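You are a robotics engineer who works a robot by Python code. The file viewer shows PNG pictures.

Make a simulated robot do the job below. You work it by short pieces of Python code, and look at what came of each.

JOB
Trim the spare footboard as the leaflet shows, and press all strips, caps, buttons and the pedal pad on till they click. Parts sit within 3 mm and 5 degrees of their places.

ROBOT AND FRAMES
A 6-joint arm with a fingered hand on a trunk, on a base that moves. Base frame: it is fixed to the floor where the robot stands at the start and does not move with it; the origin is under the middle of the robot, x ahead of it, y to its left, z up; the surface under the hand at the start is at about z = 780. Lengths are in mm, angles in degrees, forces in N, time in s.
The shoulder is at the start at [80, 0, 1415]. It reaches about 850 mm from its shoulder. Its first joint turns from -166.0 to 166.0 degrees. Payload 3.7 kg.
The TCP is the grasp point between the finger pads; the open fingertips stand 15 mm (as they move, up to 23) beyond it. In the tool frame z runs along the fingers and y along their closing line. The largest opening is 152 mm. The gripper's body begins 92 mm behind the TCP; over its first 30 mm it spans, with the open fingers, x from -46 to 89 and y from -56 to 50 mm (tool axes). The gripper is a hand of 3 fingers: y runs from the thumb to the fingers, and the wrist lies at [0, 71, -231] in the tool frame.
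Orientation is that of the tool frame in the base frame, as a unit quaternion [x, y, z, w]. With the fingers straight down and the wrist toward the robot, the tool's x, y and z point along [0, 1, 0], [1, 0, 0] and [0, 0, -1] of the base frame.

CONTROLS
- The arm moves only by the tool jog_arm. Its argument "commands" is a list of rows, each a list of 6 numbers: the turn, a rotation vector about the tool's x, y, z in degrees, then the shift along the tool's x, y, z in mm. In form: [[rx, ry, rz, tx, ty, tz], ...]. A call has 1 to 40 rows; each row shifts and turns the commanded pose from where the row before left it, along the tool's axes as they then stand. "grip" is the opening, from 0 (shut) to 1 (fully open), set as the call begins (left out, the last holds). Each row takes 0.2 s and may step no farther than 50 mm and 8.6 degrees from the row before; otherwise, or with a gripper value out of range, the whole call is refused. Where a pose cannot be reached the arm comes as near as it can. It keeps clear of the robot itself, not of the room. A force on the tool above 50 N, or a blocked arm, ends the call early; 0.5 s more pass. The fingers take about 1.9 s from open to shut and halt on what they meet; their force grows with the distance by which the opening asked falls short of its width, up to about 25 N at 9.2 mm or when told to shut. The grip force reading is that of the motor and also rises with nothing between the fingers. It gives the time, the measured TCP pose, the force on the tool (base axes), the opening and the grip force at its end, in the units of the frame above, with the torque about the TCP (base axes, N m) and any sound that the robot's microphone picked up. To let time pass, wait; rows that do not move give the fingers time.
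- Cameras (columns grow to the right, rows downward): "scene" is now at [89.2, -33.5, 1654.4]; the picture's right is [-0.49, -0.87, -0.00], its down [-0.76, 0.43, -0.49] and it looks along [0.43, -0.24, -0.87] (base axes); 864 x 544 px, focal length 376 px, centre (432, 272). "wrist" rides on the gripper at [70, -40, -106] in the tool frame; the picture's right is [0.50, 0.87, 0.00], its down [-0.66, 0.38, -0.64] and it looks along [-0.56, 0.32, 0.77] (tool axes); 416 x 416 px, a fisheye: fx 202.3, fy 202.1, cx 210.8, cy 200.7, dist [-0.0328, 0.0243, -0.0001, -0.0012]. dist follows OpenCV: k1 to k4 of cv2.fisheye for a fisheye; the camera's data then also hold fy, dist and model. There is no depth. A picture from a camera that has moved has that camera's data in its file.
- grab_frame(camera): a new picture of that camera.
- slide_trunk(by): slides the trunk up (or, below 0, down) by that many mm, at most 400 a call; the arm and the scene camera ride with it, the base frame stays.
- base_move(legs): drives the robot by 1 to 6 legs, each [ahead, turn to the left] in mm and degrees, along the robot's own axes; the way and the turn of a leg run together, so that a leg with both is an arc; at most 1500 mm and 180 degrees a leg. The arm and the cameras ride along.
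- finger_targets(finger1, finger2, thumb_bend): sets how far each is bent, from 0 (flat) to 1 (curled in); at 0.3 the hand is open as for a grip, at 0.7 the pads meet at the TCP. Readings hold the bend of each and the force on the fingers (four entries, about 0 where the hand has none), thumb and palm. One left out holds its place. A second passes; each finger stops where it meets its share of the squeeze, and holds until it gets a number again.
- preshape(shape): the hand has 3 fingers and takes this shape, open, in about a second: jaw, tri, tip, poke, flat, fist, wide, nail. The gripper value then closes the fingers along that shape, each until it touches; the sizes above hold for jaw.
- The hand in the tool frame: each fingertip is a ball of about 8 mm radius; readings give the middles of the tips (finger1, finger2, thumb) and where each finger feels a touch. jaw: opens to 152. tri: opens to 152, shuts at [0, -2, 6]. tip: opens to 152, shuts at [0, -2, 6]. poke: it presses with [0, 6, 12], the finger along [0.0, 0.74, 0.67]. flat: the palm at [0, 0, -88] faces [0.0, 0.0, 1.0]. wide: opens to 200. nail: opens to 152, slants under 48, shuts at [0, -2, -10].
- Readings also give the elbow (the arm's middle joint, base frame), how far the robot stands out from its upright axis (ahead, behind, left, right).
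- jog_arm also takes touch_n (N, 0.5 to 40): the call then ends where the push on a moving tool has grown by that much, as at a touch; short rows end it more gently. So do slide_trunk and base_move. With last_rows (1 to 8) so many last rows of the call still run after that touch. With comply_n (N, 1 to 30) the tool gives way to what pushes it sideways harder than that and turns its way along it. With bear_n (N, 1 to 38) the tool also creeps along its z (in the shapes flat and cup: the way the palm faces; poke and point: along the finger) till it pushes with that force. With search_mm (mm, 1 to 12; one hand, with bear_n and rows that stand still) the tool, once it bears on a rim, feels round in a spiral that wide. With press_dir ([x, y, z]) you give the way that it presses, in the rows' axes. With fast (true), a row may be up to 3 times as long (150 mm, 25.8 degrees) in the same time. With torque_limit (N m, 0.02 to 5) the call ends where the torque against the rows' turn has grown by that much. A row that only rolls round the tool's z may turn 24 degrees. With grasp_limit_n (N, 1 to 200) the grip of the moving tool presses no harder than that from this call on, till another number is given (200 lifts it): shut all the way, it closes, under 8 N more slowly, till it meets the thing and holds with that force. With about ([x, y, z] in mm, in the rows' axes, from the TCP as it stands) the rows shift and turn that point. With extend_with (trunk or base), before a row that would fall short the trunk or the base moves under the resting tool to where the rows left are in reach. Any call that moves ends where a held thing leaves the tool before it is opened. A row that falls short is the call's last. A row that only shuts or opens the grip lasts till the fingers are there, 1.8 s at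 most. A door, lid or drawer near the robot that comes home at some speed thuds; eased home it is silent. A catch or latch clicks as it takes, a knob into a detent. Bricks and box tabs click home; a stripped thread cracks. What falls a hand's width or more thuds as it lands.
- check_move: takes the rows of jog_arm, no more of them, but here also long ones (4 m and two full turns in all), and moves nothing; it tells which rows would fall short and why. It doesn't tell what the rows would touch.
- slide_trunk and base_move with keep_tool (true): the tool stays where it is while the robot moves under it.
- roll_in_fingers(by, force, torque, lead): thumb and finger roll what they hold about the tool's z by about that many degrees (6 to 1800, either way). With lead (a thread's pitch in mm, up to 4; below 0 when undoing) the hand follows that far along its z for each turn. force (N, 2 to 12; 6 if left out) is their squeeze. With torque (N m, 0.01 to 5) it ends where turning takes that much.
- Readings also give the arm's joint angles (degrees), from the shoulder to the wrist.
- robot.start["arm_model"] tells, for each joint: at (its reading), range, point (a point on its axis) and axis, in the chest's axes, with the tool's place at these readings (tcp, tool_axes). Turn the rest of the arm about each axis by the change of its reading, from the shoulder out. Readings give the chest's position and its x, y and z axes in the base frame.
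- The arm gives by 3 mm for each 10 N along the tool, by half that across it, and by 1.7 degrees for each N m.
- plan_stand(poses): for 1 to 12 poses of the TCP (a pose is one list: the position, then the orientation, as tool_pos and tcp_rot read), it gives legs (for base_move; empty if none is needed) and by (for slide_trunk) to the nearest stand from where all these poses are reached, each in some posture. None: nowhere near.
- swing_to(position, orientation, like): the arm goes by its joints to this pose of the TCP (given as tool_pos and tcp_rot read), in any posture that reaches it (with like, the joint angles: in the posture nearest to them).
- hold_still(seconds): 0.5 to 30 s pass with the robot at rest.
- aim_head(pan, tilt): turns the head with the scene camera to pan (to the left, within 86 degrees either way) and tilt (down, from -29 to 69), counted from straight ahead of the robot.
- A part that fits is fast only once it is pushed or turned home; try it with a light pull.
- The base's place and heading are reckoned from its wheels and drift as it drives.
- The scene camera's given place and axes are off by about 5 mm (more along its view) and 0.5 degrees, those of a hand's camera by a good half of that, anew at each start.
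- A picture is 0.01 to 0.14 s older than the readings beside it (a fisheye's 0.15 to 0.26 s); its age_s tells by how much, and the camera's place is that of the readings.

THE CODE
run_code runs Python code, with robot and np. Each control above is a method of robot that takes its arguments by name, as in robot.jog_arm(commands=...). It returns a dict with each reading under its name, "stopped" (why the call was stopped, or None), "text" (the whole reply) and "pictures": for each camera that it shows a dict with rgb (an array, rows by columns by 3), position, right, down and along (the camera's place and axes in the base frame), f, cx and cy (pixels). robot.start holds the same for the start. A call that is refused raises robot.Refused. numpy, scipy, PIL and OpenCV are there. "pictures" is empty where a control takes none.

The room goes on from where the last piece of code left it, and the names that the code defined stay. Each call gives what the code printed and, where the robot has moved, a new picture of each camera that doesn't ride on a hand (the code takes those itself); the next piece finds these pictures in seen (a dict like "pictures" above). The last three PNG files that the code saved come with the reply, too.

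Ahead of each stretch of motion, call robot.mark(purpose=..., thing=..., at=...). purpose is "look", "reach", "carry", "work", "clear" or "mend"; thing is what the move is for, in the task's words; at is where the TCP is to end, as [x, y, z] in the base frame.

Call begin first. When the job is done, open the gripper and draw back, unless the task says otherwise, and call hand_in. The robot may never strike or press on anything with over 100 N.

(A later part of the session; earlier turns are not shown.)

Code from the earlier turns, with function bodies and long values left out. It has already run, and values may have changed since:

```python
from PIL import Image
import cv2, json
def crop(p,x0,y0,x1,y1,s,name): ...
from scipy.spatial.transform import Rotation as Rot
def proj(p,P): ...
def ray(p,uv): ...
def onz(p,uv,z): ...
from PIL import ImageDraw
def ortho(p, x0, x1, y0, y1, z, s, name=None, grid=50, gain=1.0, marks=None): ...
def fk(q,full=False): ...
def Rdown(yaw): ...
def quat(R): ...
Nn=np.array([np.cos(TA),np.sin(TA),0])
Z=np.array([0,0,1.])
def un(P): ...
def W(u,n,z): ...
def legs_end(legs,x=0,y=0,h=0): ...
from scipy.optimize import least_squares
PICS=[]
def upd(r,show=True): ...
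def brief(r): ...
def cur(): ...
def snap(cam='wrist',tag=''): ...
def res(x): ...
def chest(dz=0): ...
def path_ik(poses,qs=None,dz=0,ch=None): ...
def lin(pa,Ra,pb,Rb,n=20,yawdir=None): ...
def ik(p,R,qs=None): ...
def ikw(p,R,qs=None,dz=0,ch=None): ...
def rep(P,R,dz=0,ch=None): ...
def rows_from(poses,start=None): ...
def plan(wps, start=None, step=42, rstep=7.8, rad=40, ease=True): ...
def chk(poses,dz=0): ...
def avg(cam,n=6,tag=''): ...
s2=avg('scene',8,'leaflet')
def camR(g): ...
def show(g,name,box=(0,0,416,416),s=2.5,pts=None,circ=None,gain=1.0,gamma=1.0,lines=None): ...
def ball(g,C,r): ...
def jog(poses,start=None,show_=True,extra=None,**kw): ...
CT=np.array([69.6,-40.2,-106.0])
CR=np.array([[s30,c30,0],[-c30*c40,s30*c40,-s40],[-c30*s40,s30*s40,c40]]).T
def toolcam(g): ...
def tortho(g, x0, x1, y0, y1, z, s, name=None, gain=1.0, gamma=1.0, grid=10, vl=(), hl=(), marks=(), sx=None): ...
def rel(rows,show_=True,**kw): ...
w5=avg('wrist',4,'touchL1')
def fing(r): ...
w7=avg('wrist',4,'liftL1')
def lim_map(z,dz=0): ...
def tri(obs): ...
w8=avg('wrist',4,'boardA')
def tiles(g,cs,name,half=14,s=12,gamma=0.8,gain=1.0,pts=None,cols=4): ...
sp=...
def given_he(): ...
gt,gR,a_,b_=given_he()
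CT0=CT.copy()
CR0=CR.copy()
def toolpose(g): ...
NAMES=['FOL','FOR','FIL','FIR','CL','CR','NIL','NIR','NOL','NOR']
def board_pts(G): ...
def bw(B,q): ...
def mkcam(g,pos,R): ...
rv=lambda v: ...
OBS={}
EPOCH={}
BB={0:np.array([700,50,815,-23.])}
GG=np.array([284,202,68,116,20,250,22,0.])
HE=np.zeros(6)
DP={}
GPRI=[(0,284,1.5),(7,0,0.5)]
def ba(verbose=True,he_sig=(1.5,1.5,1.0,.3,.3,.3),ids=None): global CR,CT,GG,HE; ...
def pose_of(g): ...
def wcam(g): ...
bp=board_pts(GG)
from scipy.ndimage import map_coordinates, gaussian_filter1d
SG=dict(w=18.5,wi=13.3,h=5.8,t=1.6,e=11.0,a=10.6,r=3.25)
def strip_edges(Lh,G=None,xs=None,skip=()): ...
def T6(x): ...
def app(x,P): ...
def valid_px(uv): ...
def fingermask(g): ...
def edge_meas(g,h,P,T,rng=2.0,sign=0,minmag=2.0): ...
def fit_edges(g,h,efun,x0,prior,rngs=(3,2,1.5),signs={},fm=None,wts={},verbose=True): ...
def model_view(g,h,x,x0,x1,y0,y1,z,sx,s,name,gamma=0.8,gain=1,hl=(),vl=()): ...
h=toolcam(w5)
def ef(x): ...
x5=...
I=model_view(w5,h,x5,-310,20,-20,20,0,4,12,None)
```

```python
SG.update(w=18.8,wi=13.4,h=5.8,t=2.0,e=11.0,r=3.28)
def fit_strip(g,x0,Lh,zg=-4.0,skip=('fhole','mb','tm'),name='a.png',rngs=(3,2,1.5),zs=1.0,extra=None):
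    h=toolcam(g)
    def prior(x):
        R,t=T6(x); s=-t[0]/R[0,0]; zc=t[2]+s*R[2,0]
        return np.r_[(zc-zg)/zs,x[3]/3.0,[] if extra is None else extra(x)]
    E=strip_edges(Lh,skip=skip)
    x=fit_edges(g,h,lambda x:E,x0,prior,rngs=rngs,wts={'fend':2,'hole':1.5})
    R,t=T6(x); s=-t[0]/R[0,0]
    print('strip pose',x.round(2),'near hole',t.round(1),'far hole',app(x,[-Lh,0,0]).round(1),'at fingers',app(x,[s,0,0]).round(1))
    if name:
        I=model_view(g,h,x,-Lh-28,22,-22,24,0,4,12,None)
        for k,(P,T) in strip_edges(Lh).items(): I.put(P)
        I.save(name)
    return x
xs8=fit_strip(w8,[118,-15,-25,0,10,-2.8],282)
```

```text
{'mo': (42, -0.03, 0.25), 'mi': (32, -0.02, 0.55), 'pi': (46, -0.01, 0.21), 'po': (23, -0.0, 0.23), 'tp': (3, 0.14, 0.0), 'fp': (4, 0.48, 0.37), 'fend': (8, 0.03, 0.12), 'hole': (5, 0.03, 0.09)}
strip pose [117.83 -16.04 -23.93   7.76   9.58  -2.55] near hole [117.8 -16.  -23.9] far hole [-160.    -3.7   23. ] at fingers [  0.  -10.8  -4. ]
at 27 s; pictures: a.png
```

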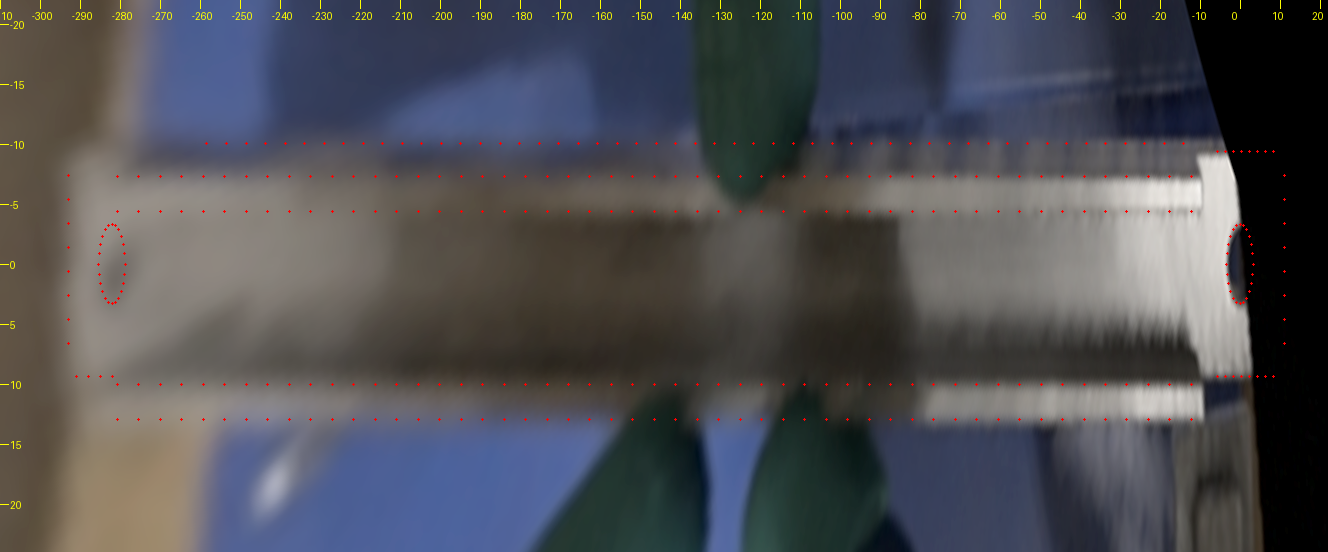

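```python
h=toolcam(w8)
def sideview(g,name,x=0.0):
    h=toolcam(g); ys=np.arange(-90,10,1/8); zs=np.arange(-100,15,1/8); Y,Zz=np.meshgrid(ys,zs)
    uv=proj(h,np.stack([np.full_like(Y,x),Y,Zz],-1)).astype(np.float32)
    I=Image.fromarray(cv2.remap(g['rgb'],uv[...,0],uv[...,1],cv2.INTER_CUBIC)); d=ImageDraw.Draw(I)
    for y in range(-90,10,10):
        d.text(((y+90)*8,2),str(y),fill=(255,255,0))
        for z in range(-100,15,10): u,v=(y+90)*8,(z+100)*8; d.line([(u-3,v),(u+3,v)],fill=(255,0,0)); d.line([(u,v-3),(u,v+3)],fill=(255,0,0))
    for z in range(-90,15,10): d.text((2,(z+100)*8),str(z),fill=(255,255,0))
    I.save(name)
sideview(w7,'a.png',0); sideview(w7,'b.png',10)
model_view(w8,wcam(w8),[*BB[0][:3],0,0,BB[0][3]+90],-80,330,-150,150,10,3,3,None).save('c.png')
```

```text
at 27 s; pictures: a.png, b.png, c.png
```

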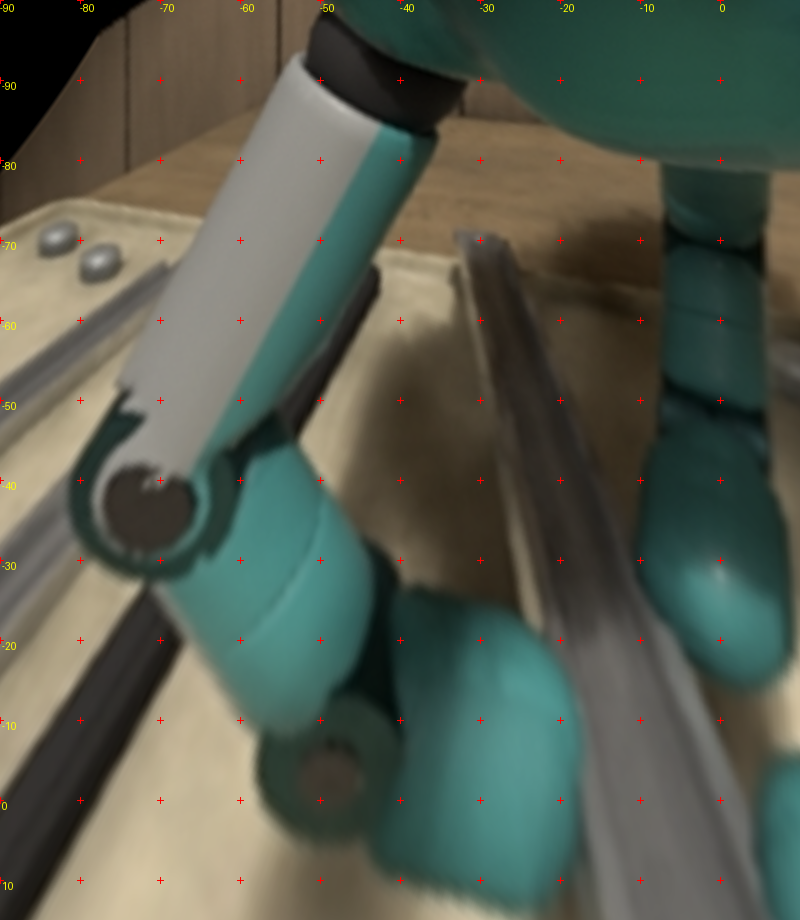

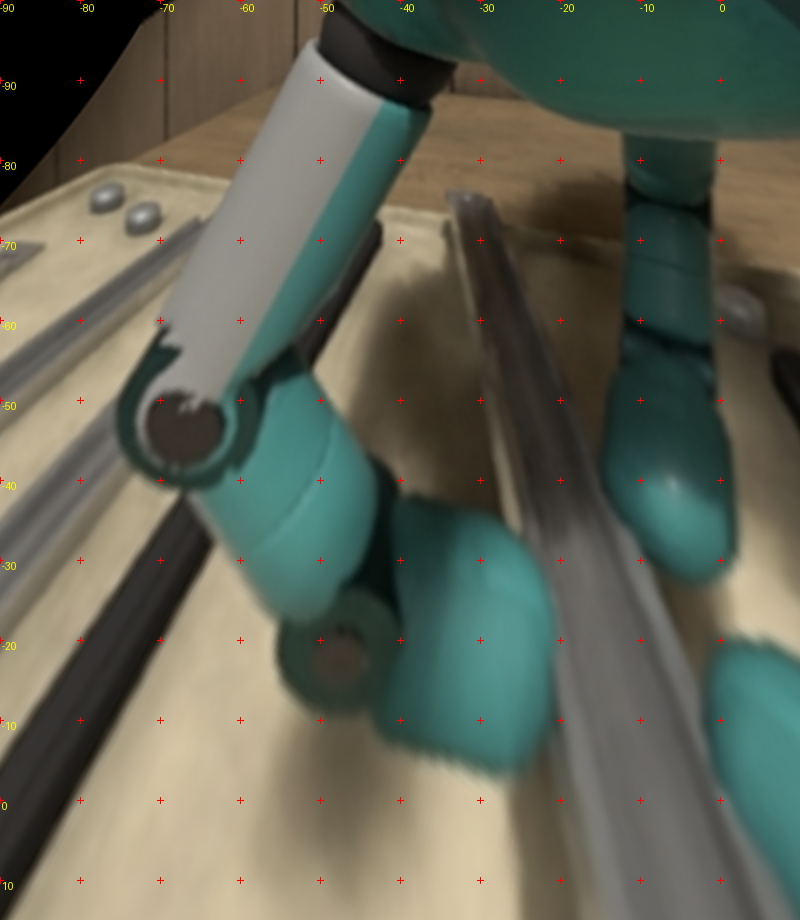

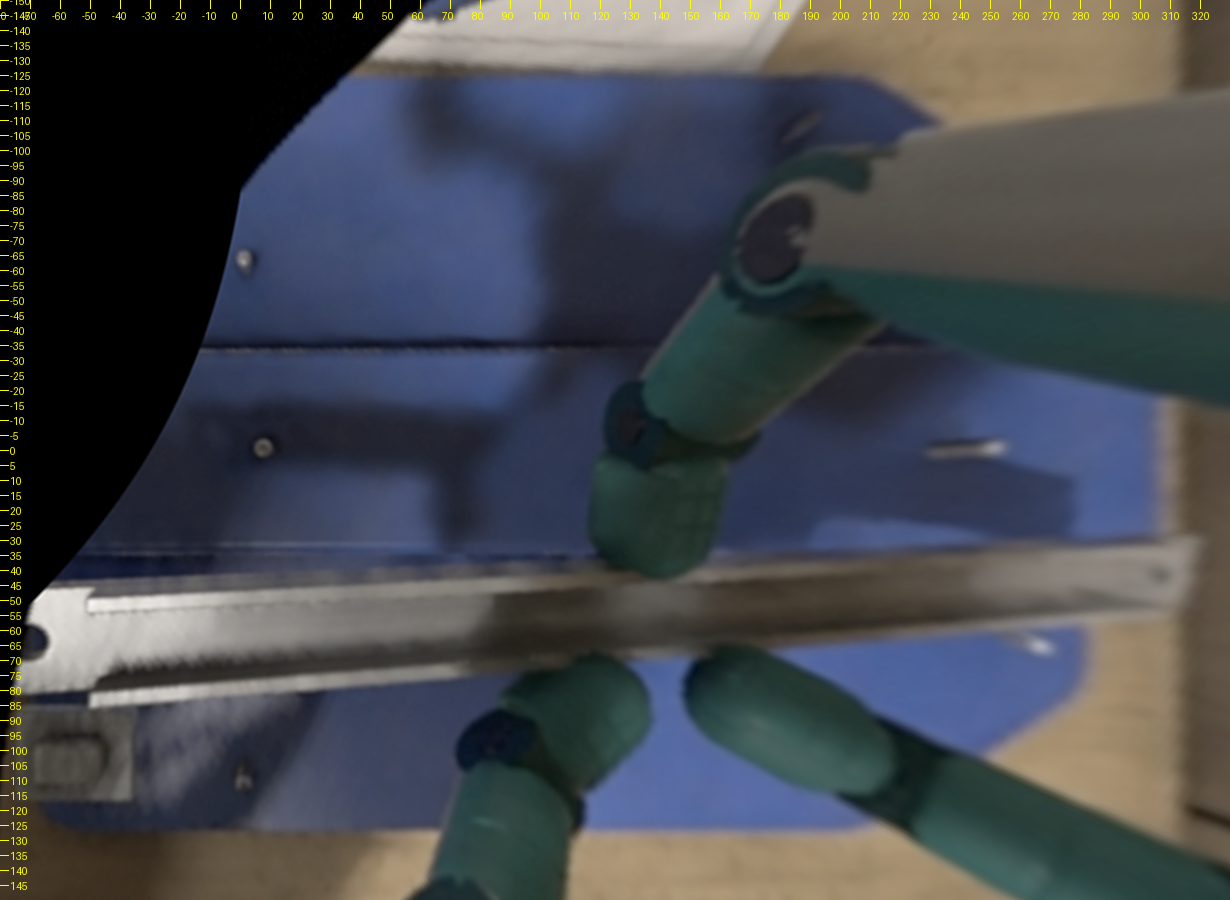

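```python
EP=0
def studs():
    bp=board_pts(GG); return {n:bw(BB[EP],bp[n]) for n in NAMES}
def tool_for(x,Pmodel,Pworld,Rw):
    R,t=T6(x); Rt=Rw@R.T; return Pworld-Rt@(R@np.asarray(Pmodel,float)+t),Rt
Ry=lambda a:Rot.from_euler('y',a,degrees=True).as_matrix()
Rx=lambda a:Rot.from_euler('x',a,degrees=True).as_matrix()
Rz=lambda a:Rot.from_euler('z',a,degrees=True).as_matrix()
ST=studs()
pT,RT=tool_for(xs8,[-282,0,0],ST['FIL']+[0,0,20],Rdown(BB[0][3])@Ry(9.6))
print(pT,un(pT),RT.round(3))
for dz in (0,-40,-70,-90): print(dz,rep(pT,RT,dz),'|',rep(pT-[0,0,50],RT,dz))
ps=plan([(pT+[0,0,70],RT)],step=30); chk(ps)
```

```text
[794.51809454 153.35611387 856.79019162] [450.083396   672.45969163] [[-0.45  -0.885 -0.122]
 [-0.893  0.447  0.053]
 [ 0.008  0.133 -0.991]]
0 [-40, 56, 49, -22, -82, -138] e0.0 elb [287, 432] z1057 | [-40, 55, 41, -23, -73, -134] e0.0 elb [286, 430] z1052
-40 [-40, 59, 54, -22, -88, -140] e0.0 elb [291, 437] z1028 | [-40, 56, 48, -22, -80, -137] e0.0 elb [287, 431] z1015
-70 [-40, 61, 56, -22, -92, -142] e0.0 elb [295, 441] z1010 | [-40, 57, 52, -22, -85, -139] e0.0 elb [289, 434] z992
-90 [-40, 62, 56, -22, -94, -143] e0.0 elb [297, 444] z999 | [-40, 59, 54, -22, -88, -140] e0.0 elb [291, 437] z978
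max err 0.0 J6min -101 J7 -144..-142 J4min 56 elbow zmin 971 (n 362)
at 27 s; pictures: none, as the robot has not moved
```

```python
robot.mark(purpose='carry',thing='long metal strip',at=(pT-[0,0,48]).round().tolist())
ps=plan([(pT+[0,0,24]-12*Nn,RT),(pT,RT)],step=24,rstep=4,rad=25)
r=jog(ps); fing(r)
w9=avg('wrist',4,'boardB')
def pred(g,names=None):
    h=wcam(g); ST=studs(); return {n:proj(h,ST[n]) for n in (names or NAMES)}
pr=pred(w9); print({k:v.round(1).tolist() for k,v in pr.items()})
show(w9,'b.png',gamma=0.8,pts=list(pr.values()))
xs9=fit_strip(w9,xs8,282)
vis=[n for n in NAMES if valid_px(pr[n])]; print(vis)
tiles(w9,[pr[n] for n in vis],'c.png',half=11,s=12,cols=5,pts=[pr[n] for n in vis])
```

```text
t 28.8 pos [791.6, 152.2, 858.0] un [447.9 670.2] yaw -26.40 z [-0.1206  0.0543 -0.9912] F [0.3, 0.4, -0.4] T [-0.01, -0.02, 0.0] w 22.2 gf 8.2 stop None {'touch': [[11.0, 0.1, -6.5], [-12.7, 2.1, -4.8], [1.7, -17.8, -6.9]], "joints allow a turn about the tool's z of": [30.0, -30.0]}
   tips [[12.4, 6.6, -10.5], [-15.2, 8.7, -12.1], [-0.4, -24.6, -9.8]] ff [6.4, 2.0, 0.0, 0.0, 8.4, 0.1] bend [0.73, 0.71, 0.53]
{'FOL': [115.8, 201.4], 'FOR': [200.7, -17.6], 'FIL': [144.0, 251.9], 'FIR': [265.3, 15.9], 'CL': [207.9, 257.6], 'CR': [343.9, 84.0], 'NIL': [231.7, 266.1], 'NIR': [368.8, 112.3], 'NOL': [287.0, 241.5], 'NOR': [384.5, 134.7]}
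{'mo': (35, -0.01, 0.26), 'mi': (36, 0.0, 0.37), 'pi': (42, 0.06, 0.27), 'po': (34, -0.3, 0.28), 'tp': (3, 0.29, 0.06), 'fp': (4, 0.48, 0.49), 'fend': (8, 0.01, 0.07), 'hole': (5, 0.03, 0.05)}
strip pose [118.18 -15.91 -23.66   6.9    9.6   -2.63] near hole [118.2 -15.9 -23.7] far hole [-159.6   -3.2   23.4] at fingers [  0.  -10.5  -3.6]
['FOL', 'FIL', 'FIR', 'CL', 'CR', 'NIL', 'NIR', 'NOL', 'NOR']
at 29 s; pictures: scene, b.png, a.png, c.png
```

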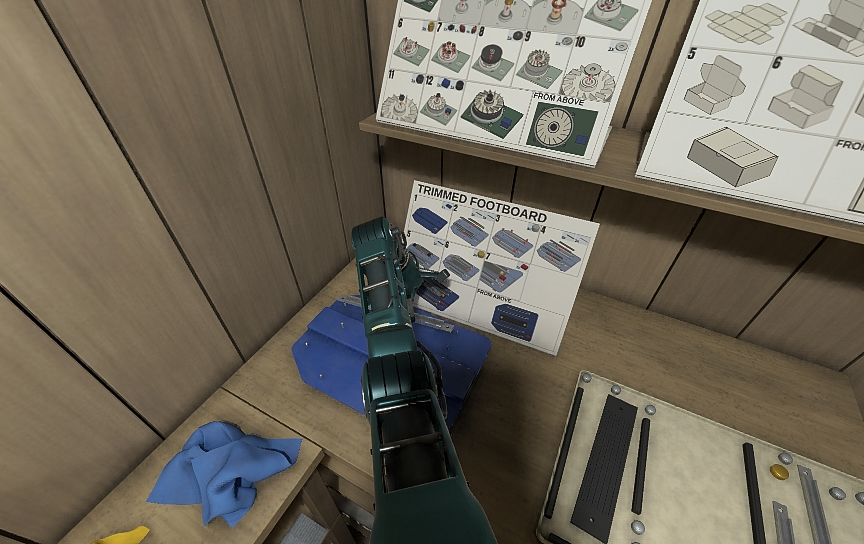

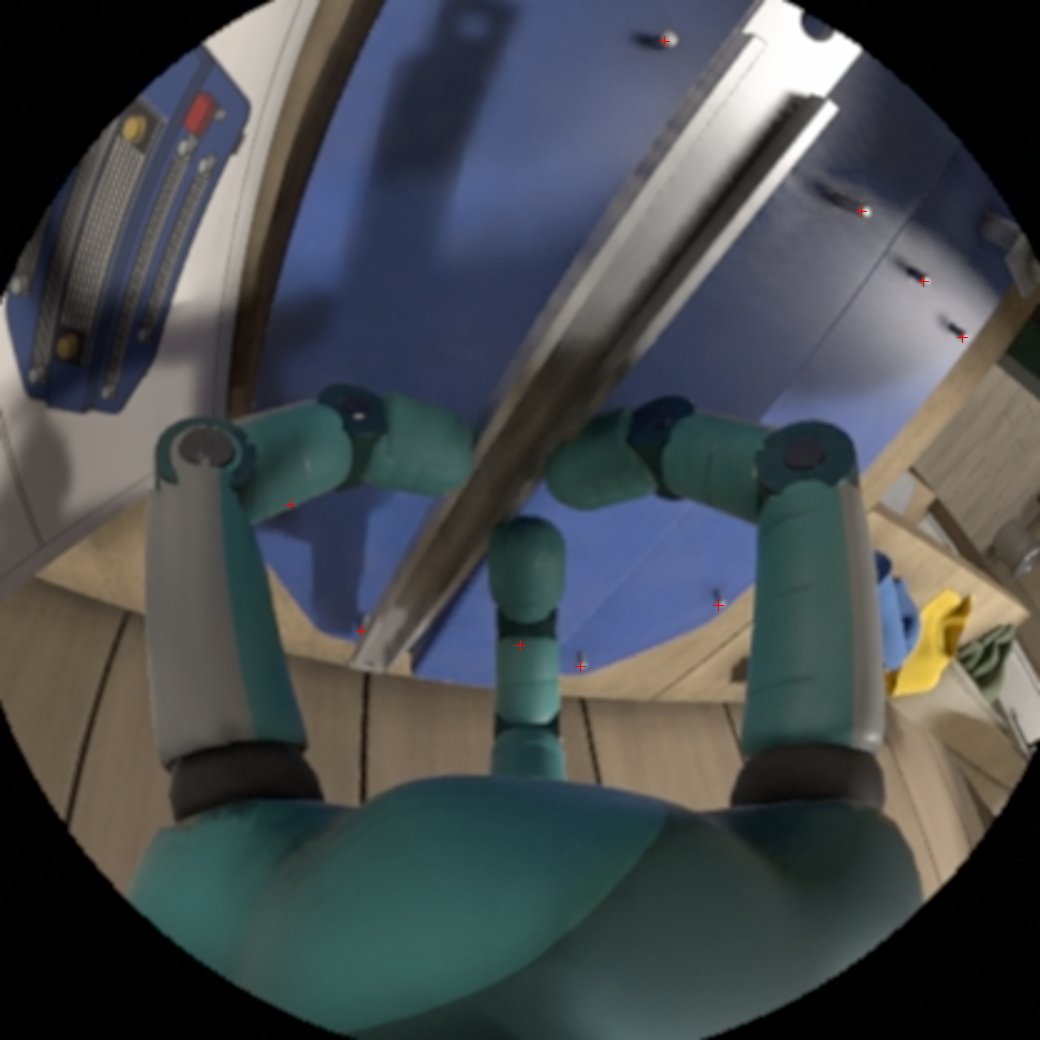

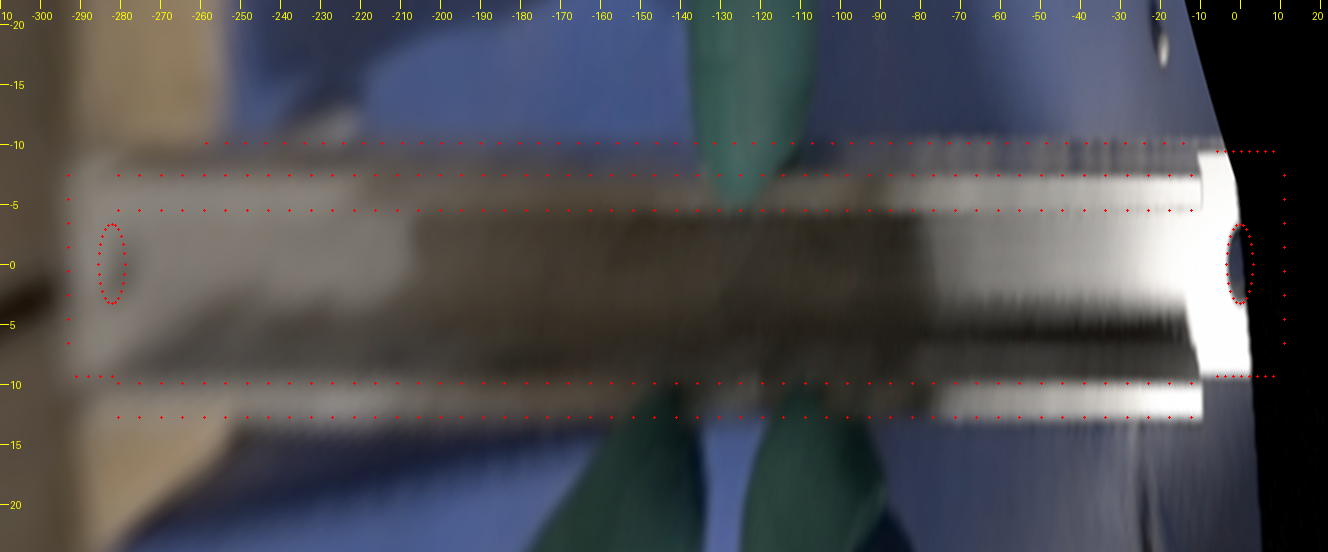

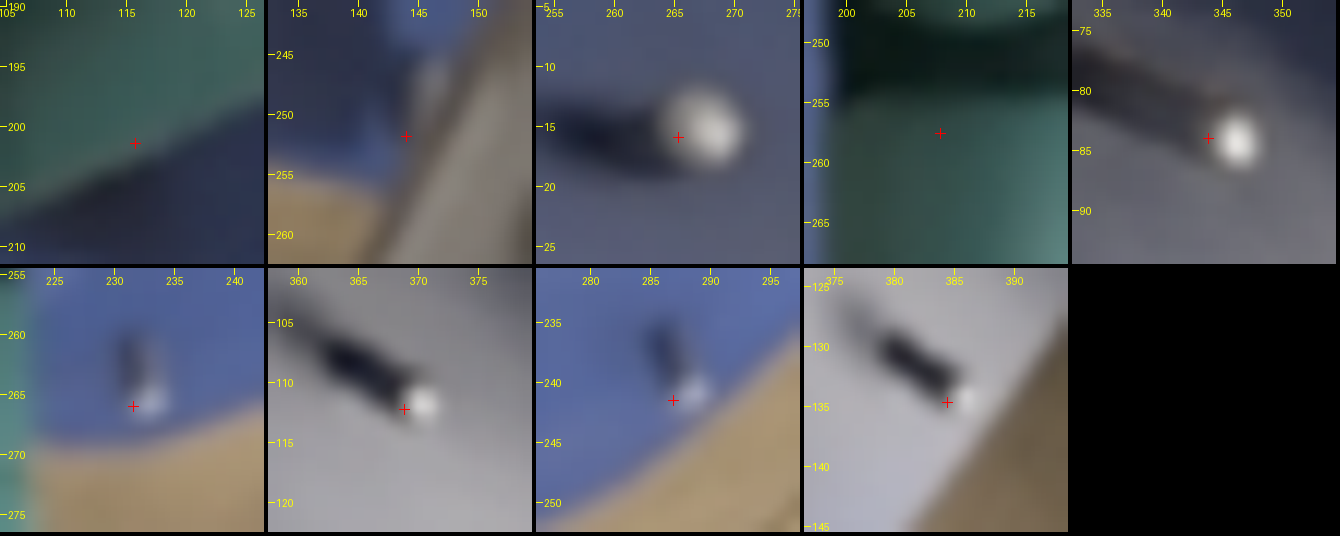

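```python
GPRI=[(0,282,1.2),(7,0,0.3)]
OBS[w9['id']]={'FIR':(267.2,15.3,.3),'CR':(345.6,84.0,.5),'NIL':(232.4,265.3,.5),'NIR':(369.6,111.6,.5),'NOL':(287.9,240.7,.5),'NOR':(385.3,134.0,.5)}
ba()
def bframe(P):
    B=BB[EP]; th=np.radians(B[3]); d=np.asarray(P,float)-B[:3]
    return np.stack([-np.sin(th)*d[...,0]+np.cos(th)*d[...,1],np.cos(th)*d[...,0]+np.sin(th)*d[...,1],d[...,2]],-1)
def strip_state(g,x,Lh,names):
    p,R=pose_of(g); ST=studs()
    a=p+R@app(x,[0,0,0]); b=p+R@app(x,[-Lh,0,0])
    print('near hole - stud (u,n,z)',(bframe(a)-bframe(ST[names[0]])).round(2),' far hole - stud',(bframe(b)-bframe(ST[names[1]])).round(2))
    Rw=R@T6(x)[0]; print('world roll,pitch,yaw',Rot.from_matrix(Rdown(BB[EP][3]).T@Rw).as_euler('xyz',degrees=True).round(2))
    return a,b
xs9=fit_strip(w9,xs9,GG[0],name=None)
strip_state(w9,xs9,GG[0],('FIR','FIL'))
```

```text
cost 5.6 HE [-0.34 -0.19  0.18 -0.09 -0.21  0.13] [1.47 1.46 0.99 0.18 0.17 0.23]
G [ 2.8070e+02  1.9959e+02  6.8450e+01  1.1654e+02  8.8800e+00  2.3121e+02
  2.3290e+01 -4.0000e-02] [1.16 0.98 0.36 0.61 0.3  1.25 0.56 0.25]
B 0 [693.06  63.04 813.2  -22.98] [327.4 614.1] [1.58 1.65 1.39 0.24]
7 leaflet [-4.35 -2.22  5.93 -0.19  0.27 -0.01] {'FOL': [0.0, 0.2], 'FOR': [0.3, -0.0], 'FIL': [-0.1, -0.0], 'FIR': [0.1, 0.2], 'CL': [-0.0, 0.0], 'CR': [-0.1, -0.2], 'NIL': [-0.2, 0.0], 'NIR': [-0.0, -0.4], 'NOL': [0.0, -0.0], 'NOR': [-0.0, 0.3]}
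15 boardA [-0.18 -0.28 -0.16 -0.01 -0.   -0.  ] {'FIR': [0.1, -0.2], 'CR': [-0.0, -0.0], 'NOR': [-0.3, 0.1], 'FOL': [0.5, 0.2], 'CL': [0.1, 0.0], 'NIL': [0.1, 0.0]}
17 boardB [ 0.27  0.32  0.06  0.05  0.01 -0.03] {'FIR': [-0.0, 0.0], 'CR': [-0.1, -0.2], 'NIL': [0.0, 0.1], 'NIR': [0.1, 0.1], 'NOL': [-0.0, 0.1], 'NOR': [-0.1, 0.1]}
{'mo': (36, -0.07, 0.25), 'mi': (35, -0.01, 0.37), 'pi': (42, 0.07, 0.27), 'po': (34, -0.29, 0.26), 'tp': (3, 0.29, 0.06), 'fp': (4, 0.48, 0.49), 'fend': (8, 0.01, 0.07), 'hole': (5, 0.01, 0.08)}
strip pose [118.12 -15.58 -23.67   6.91   9.43  -2.55] near hole [118.1 -15.6 -23.7] far hole [-158.5   -3.3   22.3] at fingers [  0.  -10.3  -4. ]
near hole - stud (u,n,z) [ 2.29 -1.83 66.3 ]  far hole - stud [-1.34 -3.66 21.32]
world roll,pitch,yaw [-0.83  9.22 -0.38]
at 29 s; pictures: none, as the robot has not moved
```

```python
def move_strip(g,x,Pm,Pw,pitch,roll=None,n=None,step=8,**kw):
    p,R=pose_of(g); Rw=R@T6(x)[0]; e=Rot.from_matrix(Rdown(BB[EP][3]).T@Rw).as_euler('xyz',degrees=True)
    Rn=Rdown(BB[EP][3])@Rot.from_euler('xyz',[e[0] if roll is None else roll,e[1] if pitch is None else pitch,0],degrees=True).as_matrix()
    pT,RT=tool_for(x,Pm,Pw,Rn)
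    ps=plan([(pT,RT)],start=(p,R),step=step,rstep=3)
    return jog(ps,start=(p,R),**kw)
ST=studs()
r=move_strip(w9,xs9,[-GG[0],0,0],ST['FIL']+[0,0,9],None); fing(r)
def find_studs(g,name='c.png',names=None):
    pr=pred(g); vis=[n for n in (names or NAMES) if valid_px(pr[n]) and not fingermask(g)[int(pr[n][1]),int(pr[n][0])]]
    print({n:pr[n].round(1).tolist() for n in vis})
    tiles(g,[pr[n] for n in vis],name,half=11,s=12,cols=5,pts=[pr[n] for n in vis])
w10=avg('wrist',4,'boardC')
xs10=fit_strip(w10,xs9,GG[0])
find_studs(w10)
strip_state(w10,xs10,GG[0],('FIR','FIL'))
```

```text
t 29.8 pos [795.0, 151.8, 844.5] un [448.8 673.5] yaw -27.06 z [-0.1186  0.0561 -0.9914] F [0.4, 0.1, -1.3] T [0.02, 0.0, 0.01] w 22.3 gf 8.4 stop None {'touch': [[11.5, -1.2, -6.9], [-12.4, 1.7, -4.7], [2.7, -18.4, -7.5]], "joints allow a turn about the tool's z of": [20.0, -30.0]}
   tips [[12.4, 6.6, -10.5], [-14.8, 9.2, -12.0], [-0.4, -24.6, -9.8]] ff [6.4, 2.2, 0.1, 0.2, 8.5, 0.1] bend [0.73, 0.71, 0.53]
{'mo': (40, -0.0, 0.22), 'mi': (37, -0.02, 0.49), 'pi': (42, 0.25, 0.24), 'po': (38, -0.24, 0.19), 'tp': (3, 0.86, 0.0), 'fp': (4, -1.08, 0.18), 'fend': (4, 0.11, 0.28), 'hole': (5, -0.08, 0.15)}
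strip pose [119.22 -14.95 -21.38   4.23   8.81  -2.53] near hole [119.2 -15.  -21.4] far hole [-157.9   -2.7   21.6] at fingers [ 0.  -9.7 -2.9]
{'FOL': [118.3, 211.7], 'FIL': [148.2, 260.6], 'FIR': [278.2, 14.7], 'CR': [359.9, 90.0], 'NIL': [237.4, 272.6], 'NIR': [380.4, 117.2], 'NOL': [293.9, 247.6], 'NOR': [394.6, 139.5]}
near hole - stud (u,n,z) [ 1.6  -0.56 50.76]  far hole - stud [-1.56  1.2   8.8 ]
world roll,pitch,yaw [-3.43  8.6   0.36]
at 30 s; pictures: scene, a.png, c.png
```

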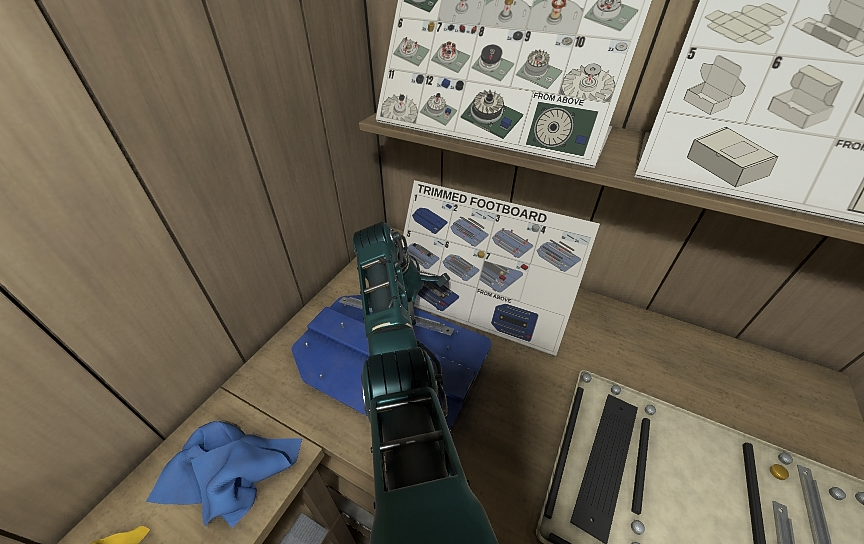

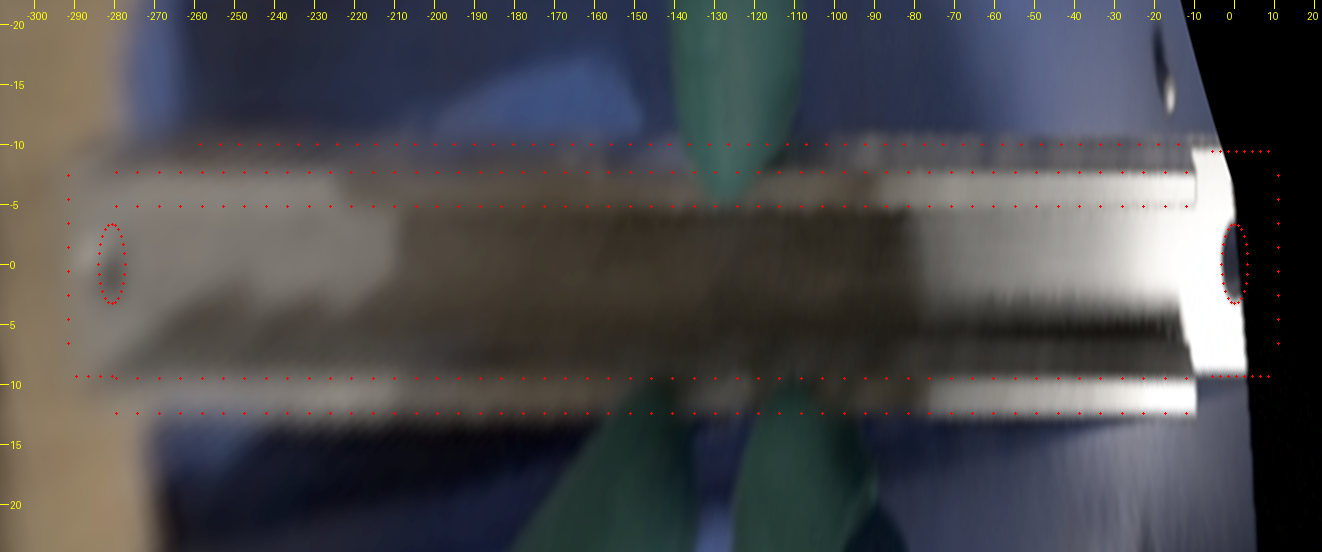

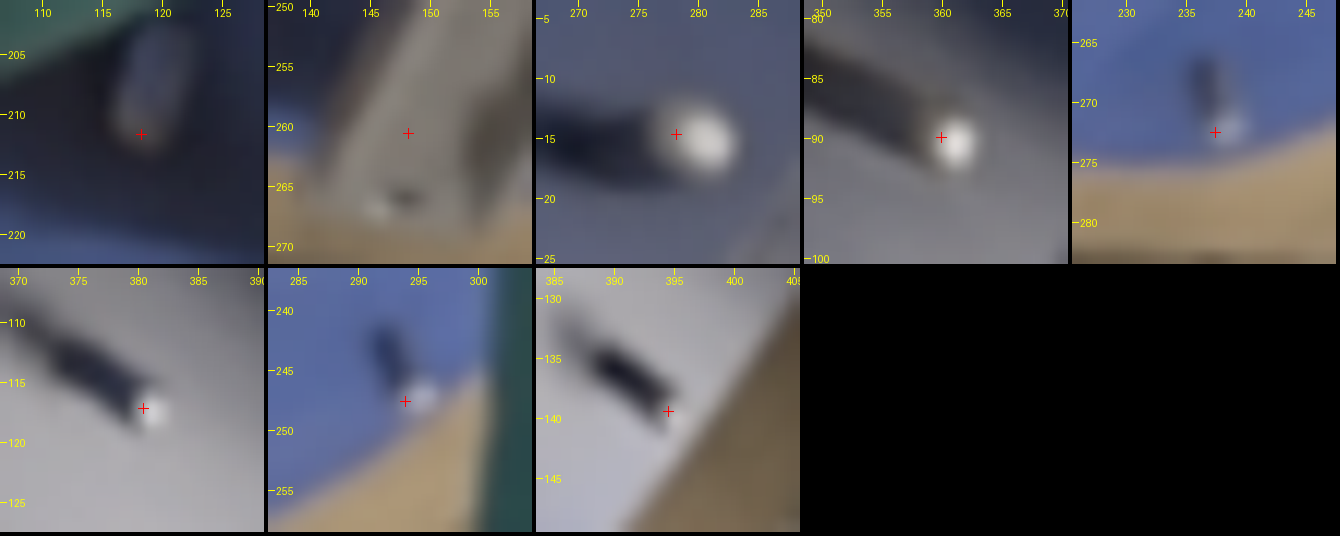

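```python
OBS[w10['id']]={'FIR':(279.6,15.1,.3),'CR':(360.6,90.2,.5),'NIL':(237.9,271.7,.5),'NIR':(380.6,117.2,.5),'NOL':(294.7,246.8,.5),'NOR':(394.7,139.5,.5),'FOL':(118.4,210.7,.4)}
ba()
O=Image.new('RGB',(1360,680))
for i,g in enumerate((w8,w9,w10)):
    O.paste(tiles(g,[(312,24),(148,264)],None,half=24,s=7,cols=1),(i*345,0))
O.save('a.png')
xs=fit_strip(w9,xs9,GG[0],name=None,zs=0.5,extra=lambda x:[(x[3]-7)/1])
strip_state(w10,xs,GG[0],('FIR','FIL'))
xs10=fit_strip(w10,xs,GG[0],name='b.png',zs=0.3,skip=('mb','tm','fp','fend','fhole'),extra=lambda x:[(x[3]-7)/0.5]+list((proj(toolcam(w10),app(x,[-GG[0],0,0]))-proj(toolcam(w9),app(xs,[-GG[0],0,0]))-[0.1,0.4])/0.1))
strip_state(w10,xs10,GG[0],('FIR','FIL'))
```

```text
cost 8.0 HE [-0.31 -0.23  0.14 -0.15 -0.21  0.09] [1.47 1.45 0.99 0.14 0.14 0.22]
G [ 2.8036e+02  1.9924e+02  6.8380e+01  1.1682e+02  8.8600e+00  2.3097e+02
  2.3360e+01 -8.0000e-02] [1.18 0.94 0.33 0.55 0.26 1.21 0.42 0.24]
B 0 [692.7   62.99 813.2  -22.97] [327.2 613.8] [1.55 1.59 1.28 0.23]
7 leaflet [-5.23 -1.15  5.72 -0.28  0.23 -0.03] {'FOL': [0.1, 0.1], 'FOR': [0.3, -0.1], 'FIL': [-0.1, 0.0], 'FIR': [0.1, 0.2], 'CL': [0.0, -0.0], 'CR': [-0.1, -0.3], 'NIL': [-0.2, 0.0], 'NIR': [-0.0, -0.4], 'NOL': [0.0, 0.1], 'NOR': [-0.1, 0.4]}
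15 boardA [-0.36 -0.36 -0.21 -0.04  0.02 -0.04] {'FIR': [0.1, -0.2], 'CR': [-0.0, -0.0], 'NOR': [-0.2, 0.2], 'FOL': [0.2, -0.0], 'CL': [0.1, 0.0], 'NIL': [0.1, -0.1]}
17 boardB [-0.07  0.29 -0.13  0.03 -0.   -0.03] {'FIR': [0.0, 0.0], 'CR': [-0.0, -0.2], 'NIL': [-0.0, 0.0], 'NIR': [-0.0, 0.1], 'NOL': [0.1, -0.1], 'NOR': [-0.1, 0.2]}
18 boardC [ 0.54  0.09  0.24  0.07 -0.01  0.04] {'FIR': [-0.1, -0.1], 'CR': [-0.0, -0.0], 'NIL': [-0.1, 0.3], 'NIR': [0.0, -0.0], 'NOL': [-0.3, 0.2], 'NOR': [-0.0, 0.0], 'FOL': [0.3, 0.1]}
{'mo': (36, -0.05, 0.25), 'mi': (35, -0.01, 0.38), 'pi': (41, 0.09, 0.26), 'po': (34, -0.27, 0.26), 'tp': (3, 0.26, 0.06), 'fp': (4, 0.5, 0.49), 'fend': (8, 0.02, 0.07), 'hole': (5, 0.02, 0.05)}
strip pose [118.17 -15.56 -23.72   6.87   9.39  -2.59] near hole [118.2 -15.6 -23.7] far hole [-158.2   -3.1   22. ] at fingers [  0.  -10.2  -4.2]
near hole - stud (u,n,z) [ 3.04  1.37 53.1 ]  far hole - stud [-0.49  2.27  8.78]
world roll,pitch,yaw [-0.82  9.1   0.19]
{'mo': (42, 0.01, 0.32), 'mi': (38, -0.0, 0.47), 'pi': (43, 0.12, 0.21), 'po': (38, -0.37, 0.37), 'tp': (3, 0.4, 0.0), 'hole': (5, -0.0, 0.09)}
strip pose [118.37 -15.56 -22.89   6.39   9.09  -2.64] near hole [118.4 -15.6 -22.9] far hole [-158.2   -2.8   21.4] at fingers [  0.  -10.1  -3.9]
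near hole - stud (u,n,z) [ 2.83  1.24 52.28]  far hole - stud [-0.46  2.1   9.42]
world roll,pitch,yaw [-1.3   8.79  0.18]
at 30 s; pictures: a.png, b.png
```

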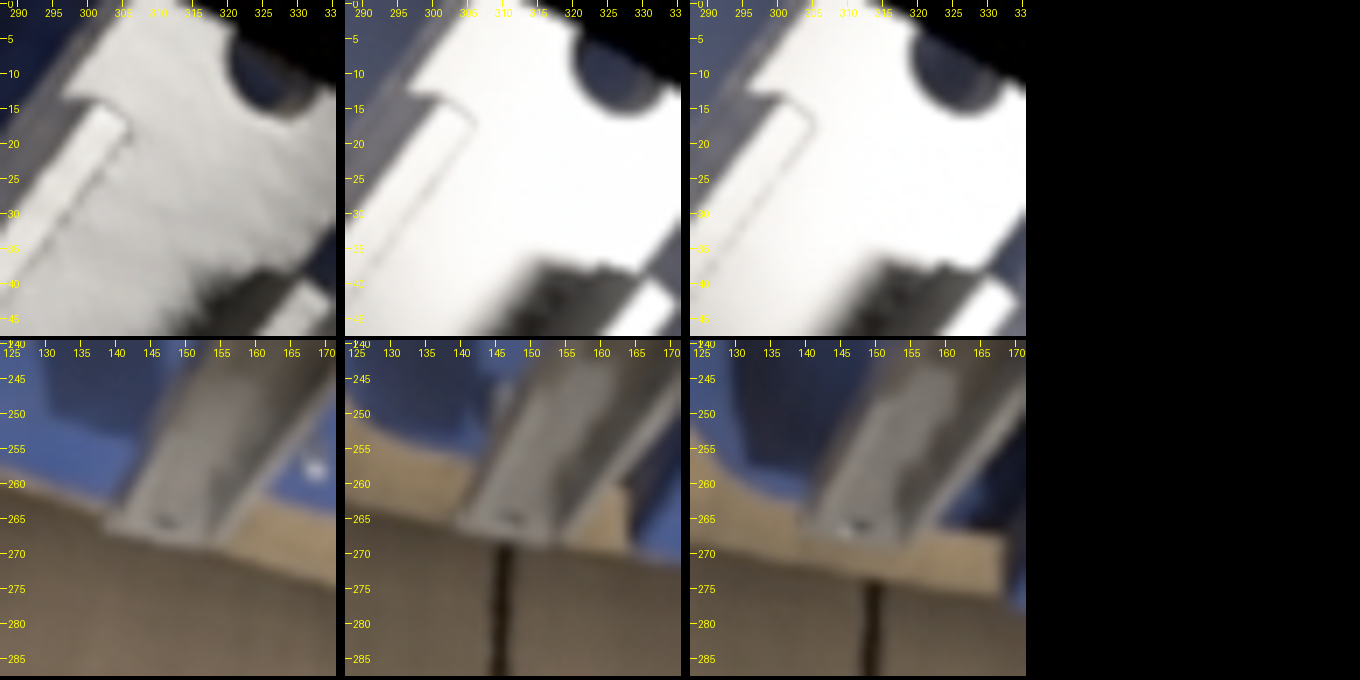

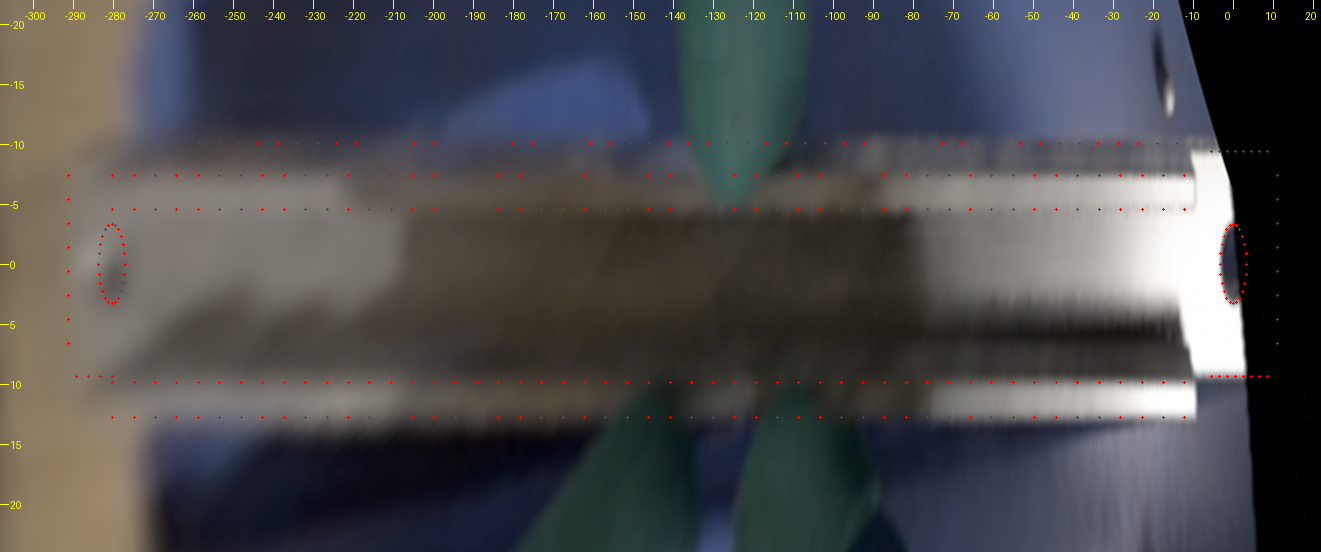

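```python
def bvec(du,dn,dz):
    th=np.radians(BB[EP][3]); return du*np.array([-np.sin(th),np.cos(th),0])+dn*np.array([np.cos(th),np.sin(th),0])+dz*Z
def wrel(steps,about=None,**kw):
    # steps: (du,dn,dz[,dyaw]) in the board's axes, relative rows; yaw about the point 'about' (world)
    p,R=cur(); poses=[]; q=None if about is None else np.array(about,float)
    p0_,R0_=p.copy(),R.copy()
    for s in steps:
        d=bvec(*s[:3])
        if len(s)>3 and s[3]:
            Q=Rz(s[3]); c=p if q is None else q
            p=c+Q@(p-c); R=Q@R
        p=p+d
        if q is not None: q=q+d
        poses.append((p,R))
    return jog(poses,start=(p0_,R0_),**kw)
r=wrel([(0.3,-1.2,-0.5,-0.1),(0.1,-0.5,-1.5),(0,0,-2),(0,0,-2),(0,0,-2),(0,0,-2),(0,0,-1.5)]); fing(r)
w11=avg('wrist',4,'boardD')
O=Image.new('RGB',(1360,680))
for i,g in enumerate((w10,w11)):
    O.paste(tiles(g,[(312,24),(148,264)],None,half=24,s=7,cols=1),(i*345,0))
O.paste(tiles(w11,[(148,264)],None,half=16,s=20,cols=1),(700,0))
O.save('a.png')
find_studs(w11)
```

```text
t 31.7 pos [796.6, 152.8, 832.9] un [450.4 674.6] yaw -27.06 z [-0.1186  0.0561 -0.9914] F [0.1, 0.1, -0.3] T [0.05, 0.01, 0.02] w 22.3 gf 7.7 stop None {'touch': [[11.6, 0.0, -6.1], [-13.1, 2.3, -4.4], [2.0, -17.6, -7.9]], "joints allow a turn about the tool's z of": [20.0, -30.0]}
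   tips [[12.4, 6.6, -10.5], [-14.8, 9.2, -12.0], [-0.4, -24.6, -9.8]] ff [5.6, 3.0, 0.0, 0.0, 8.5, 0.0] bend [0.73, 0.71, 0.53]
{'FOL': [116.2, 219.3], 'FIL': [148.2, 267.7], 'FIR': [288.1, 11.7], 'CR': [372.4, 94.2], 'NIL': [239.4, 278.5], 'NIR': [389.1, 121.5], 'NOL': [297.5, 253.4], 'NOR': [401.9, 144.2]}
at 32 s; pictures: scene, a.png, c.png
```

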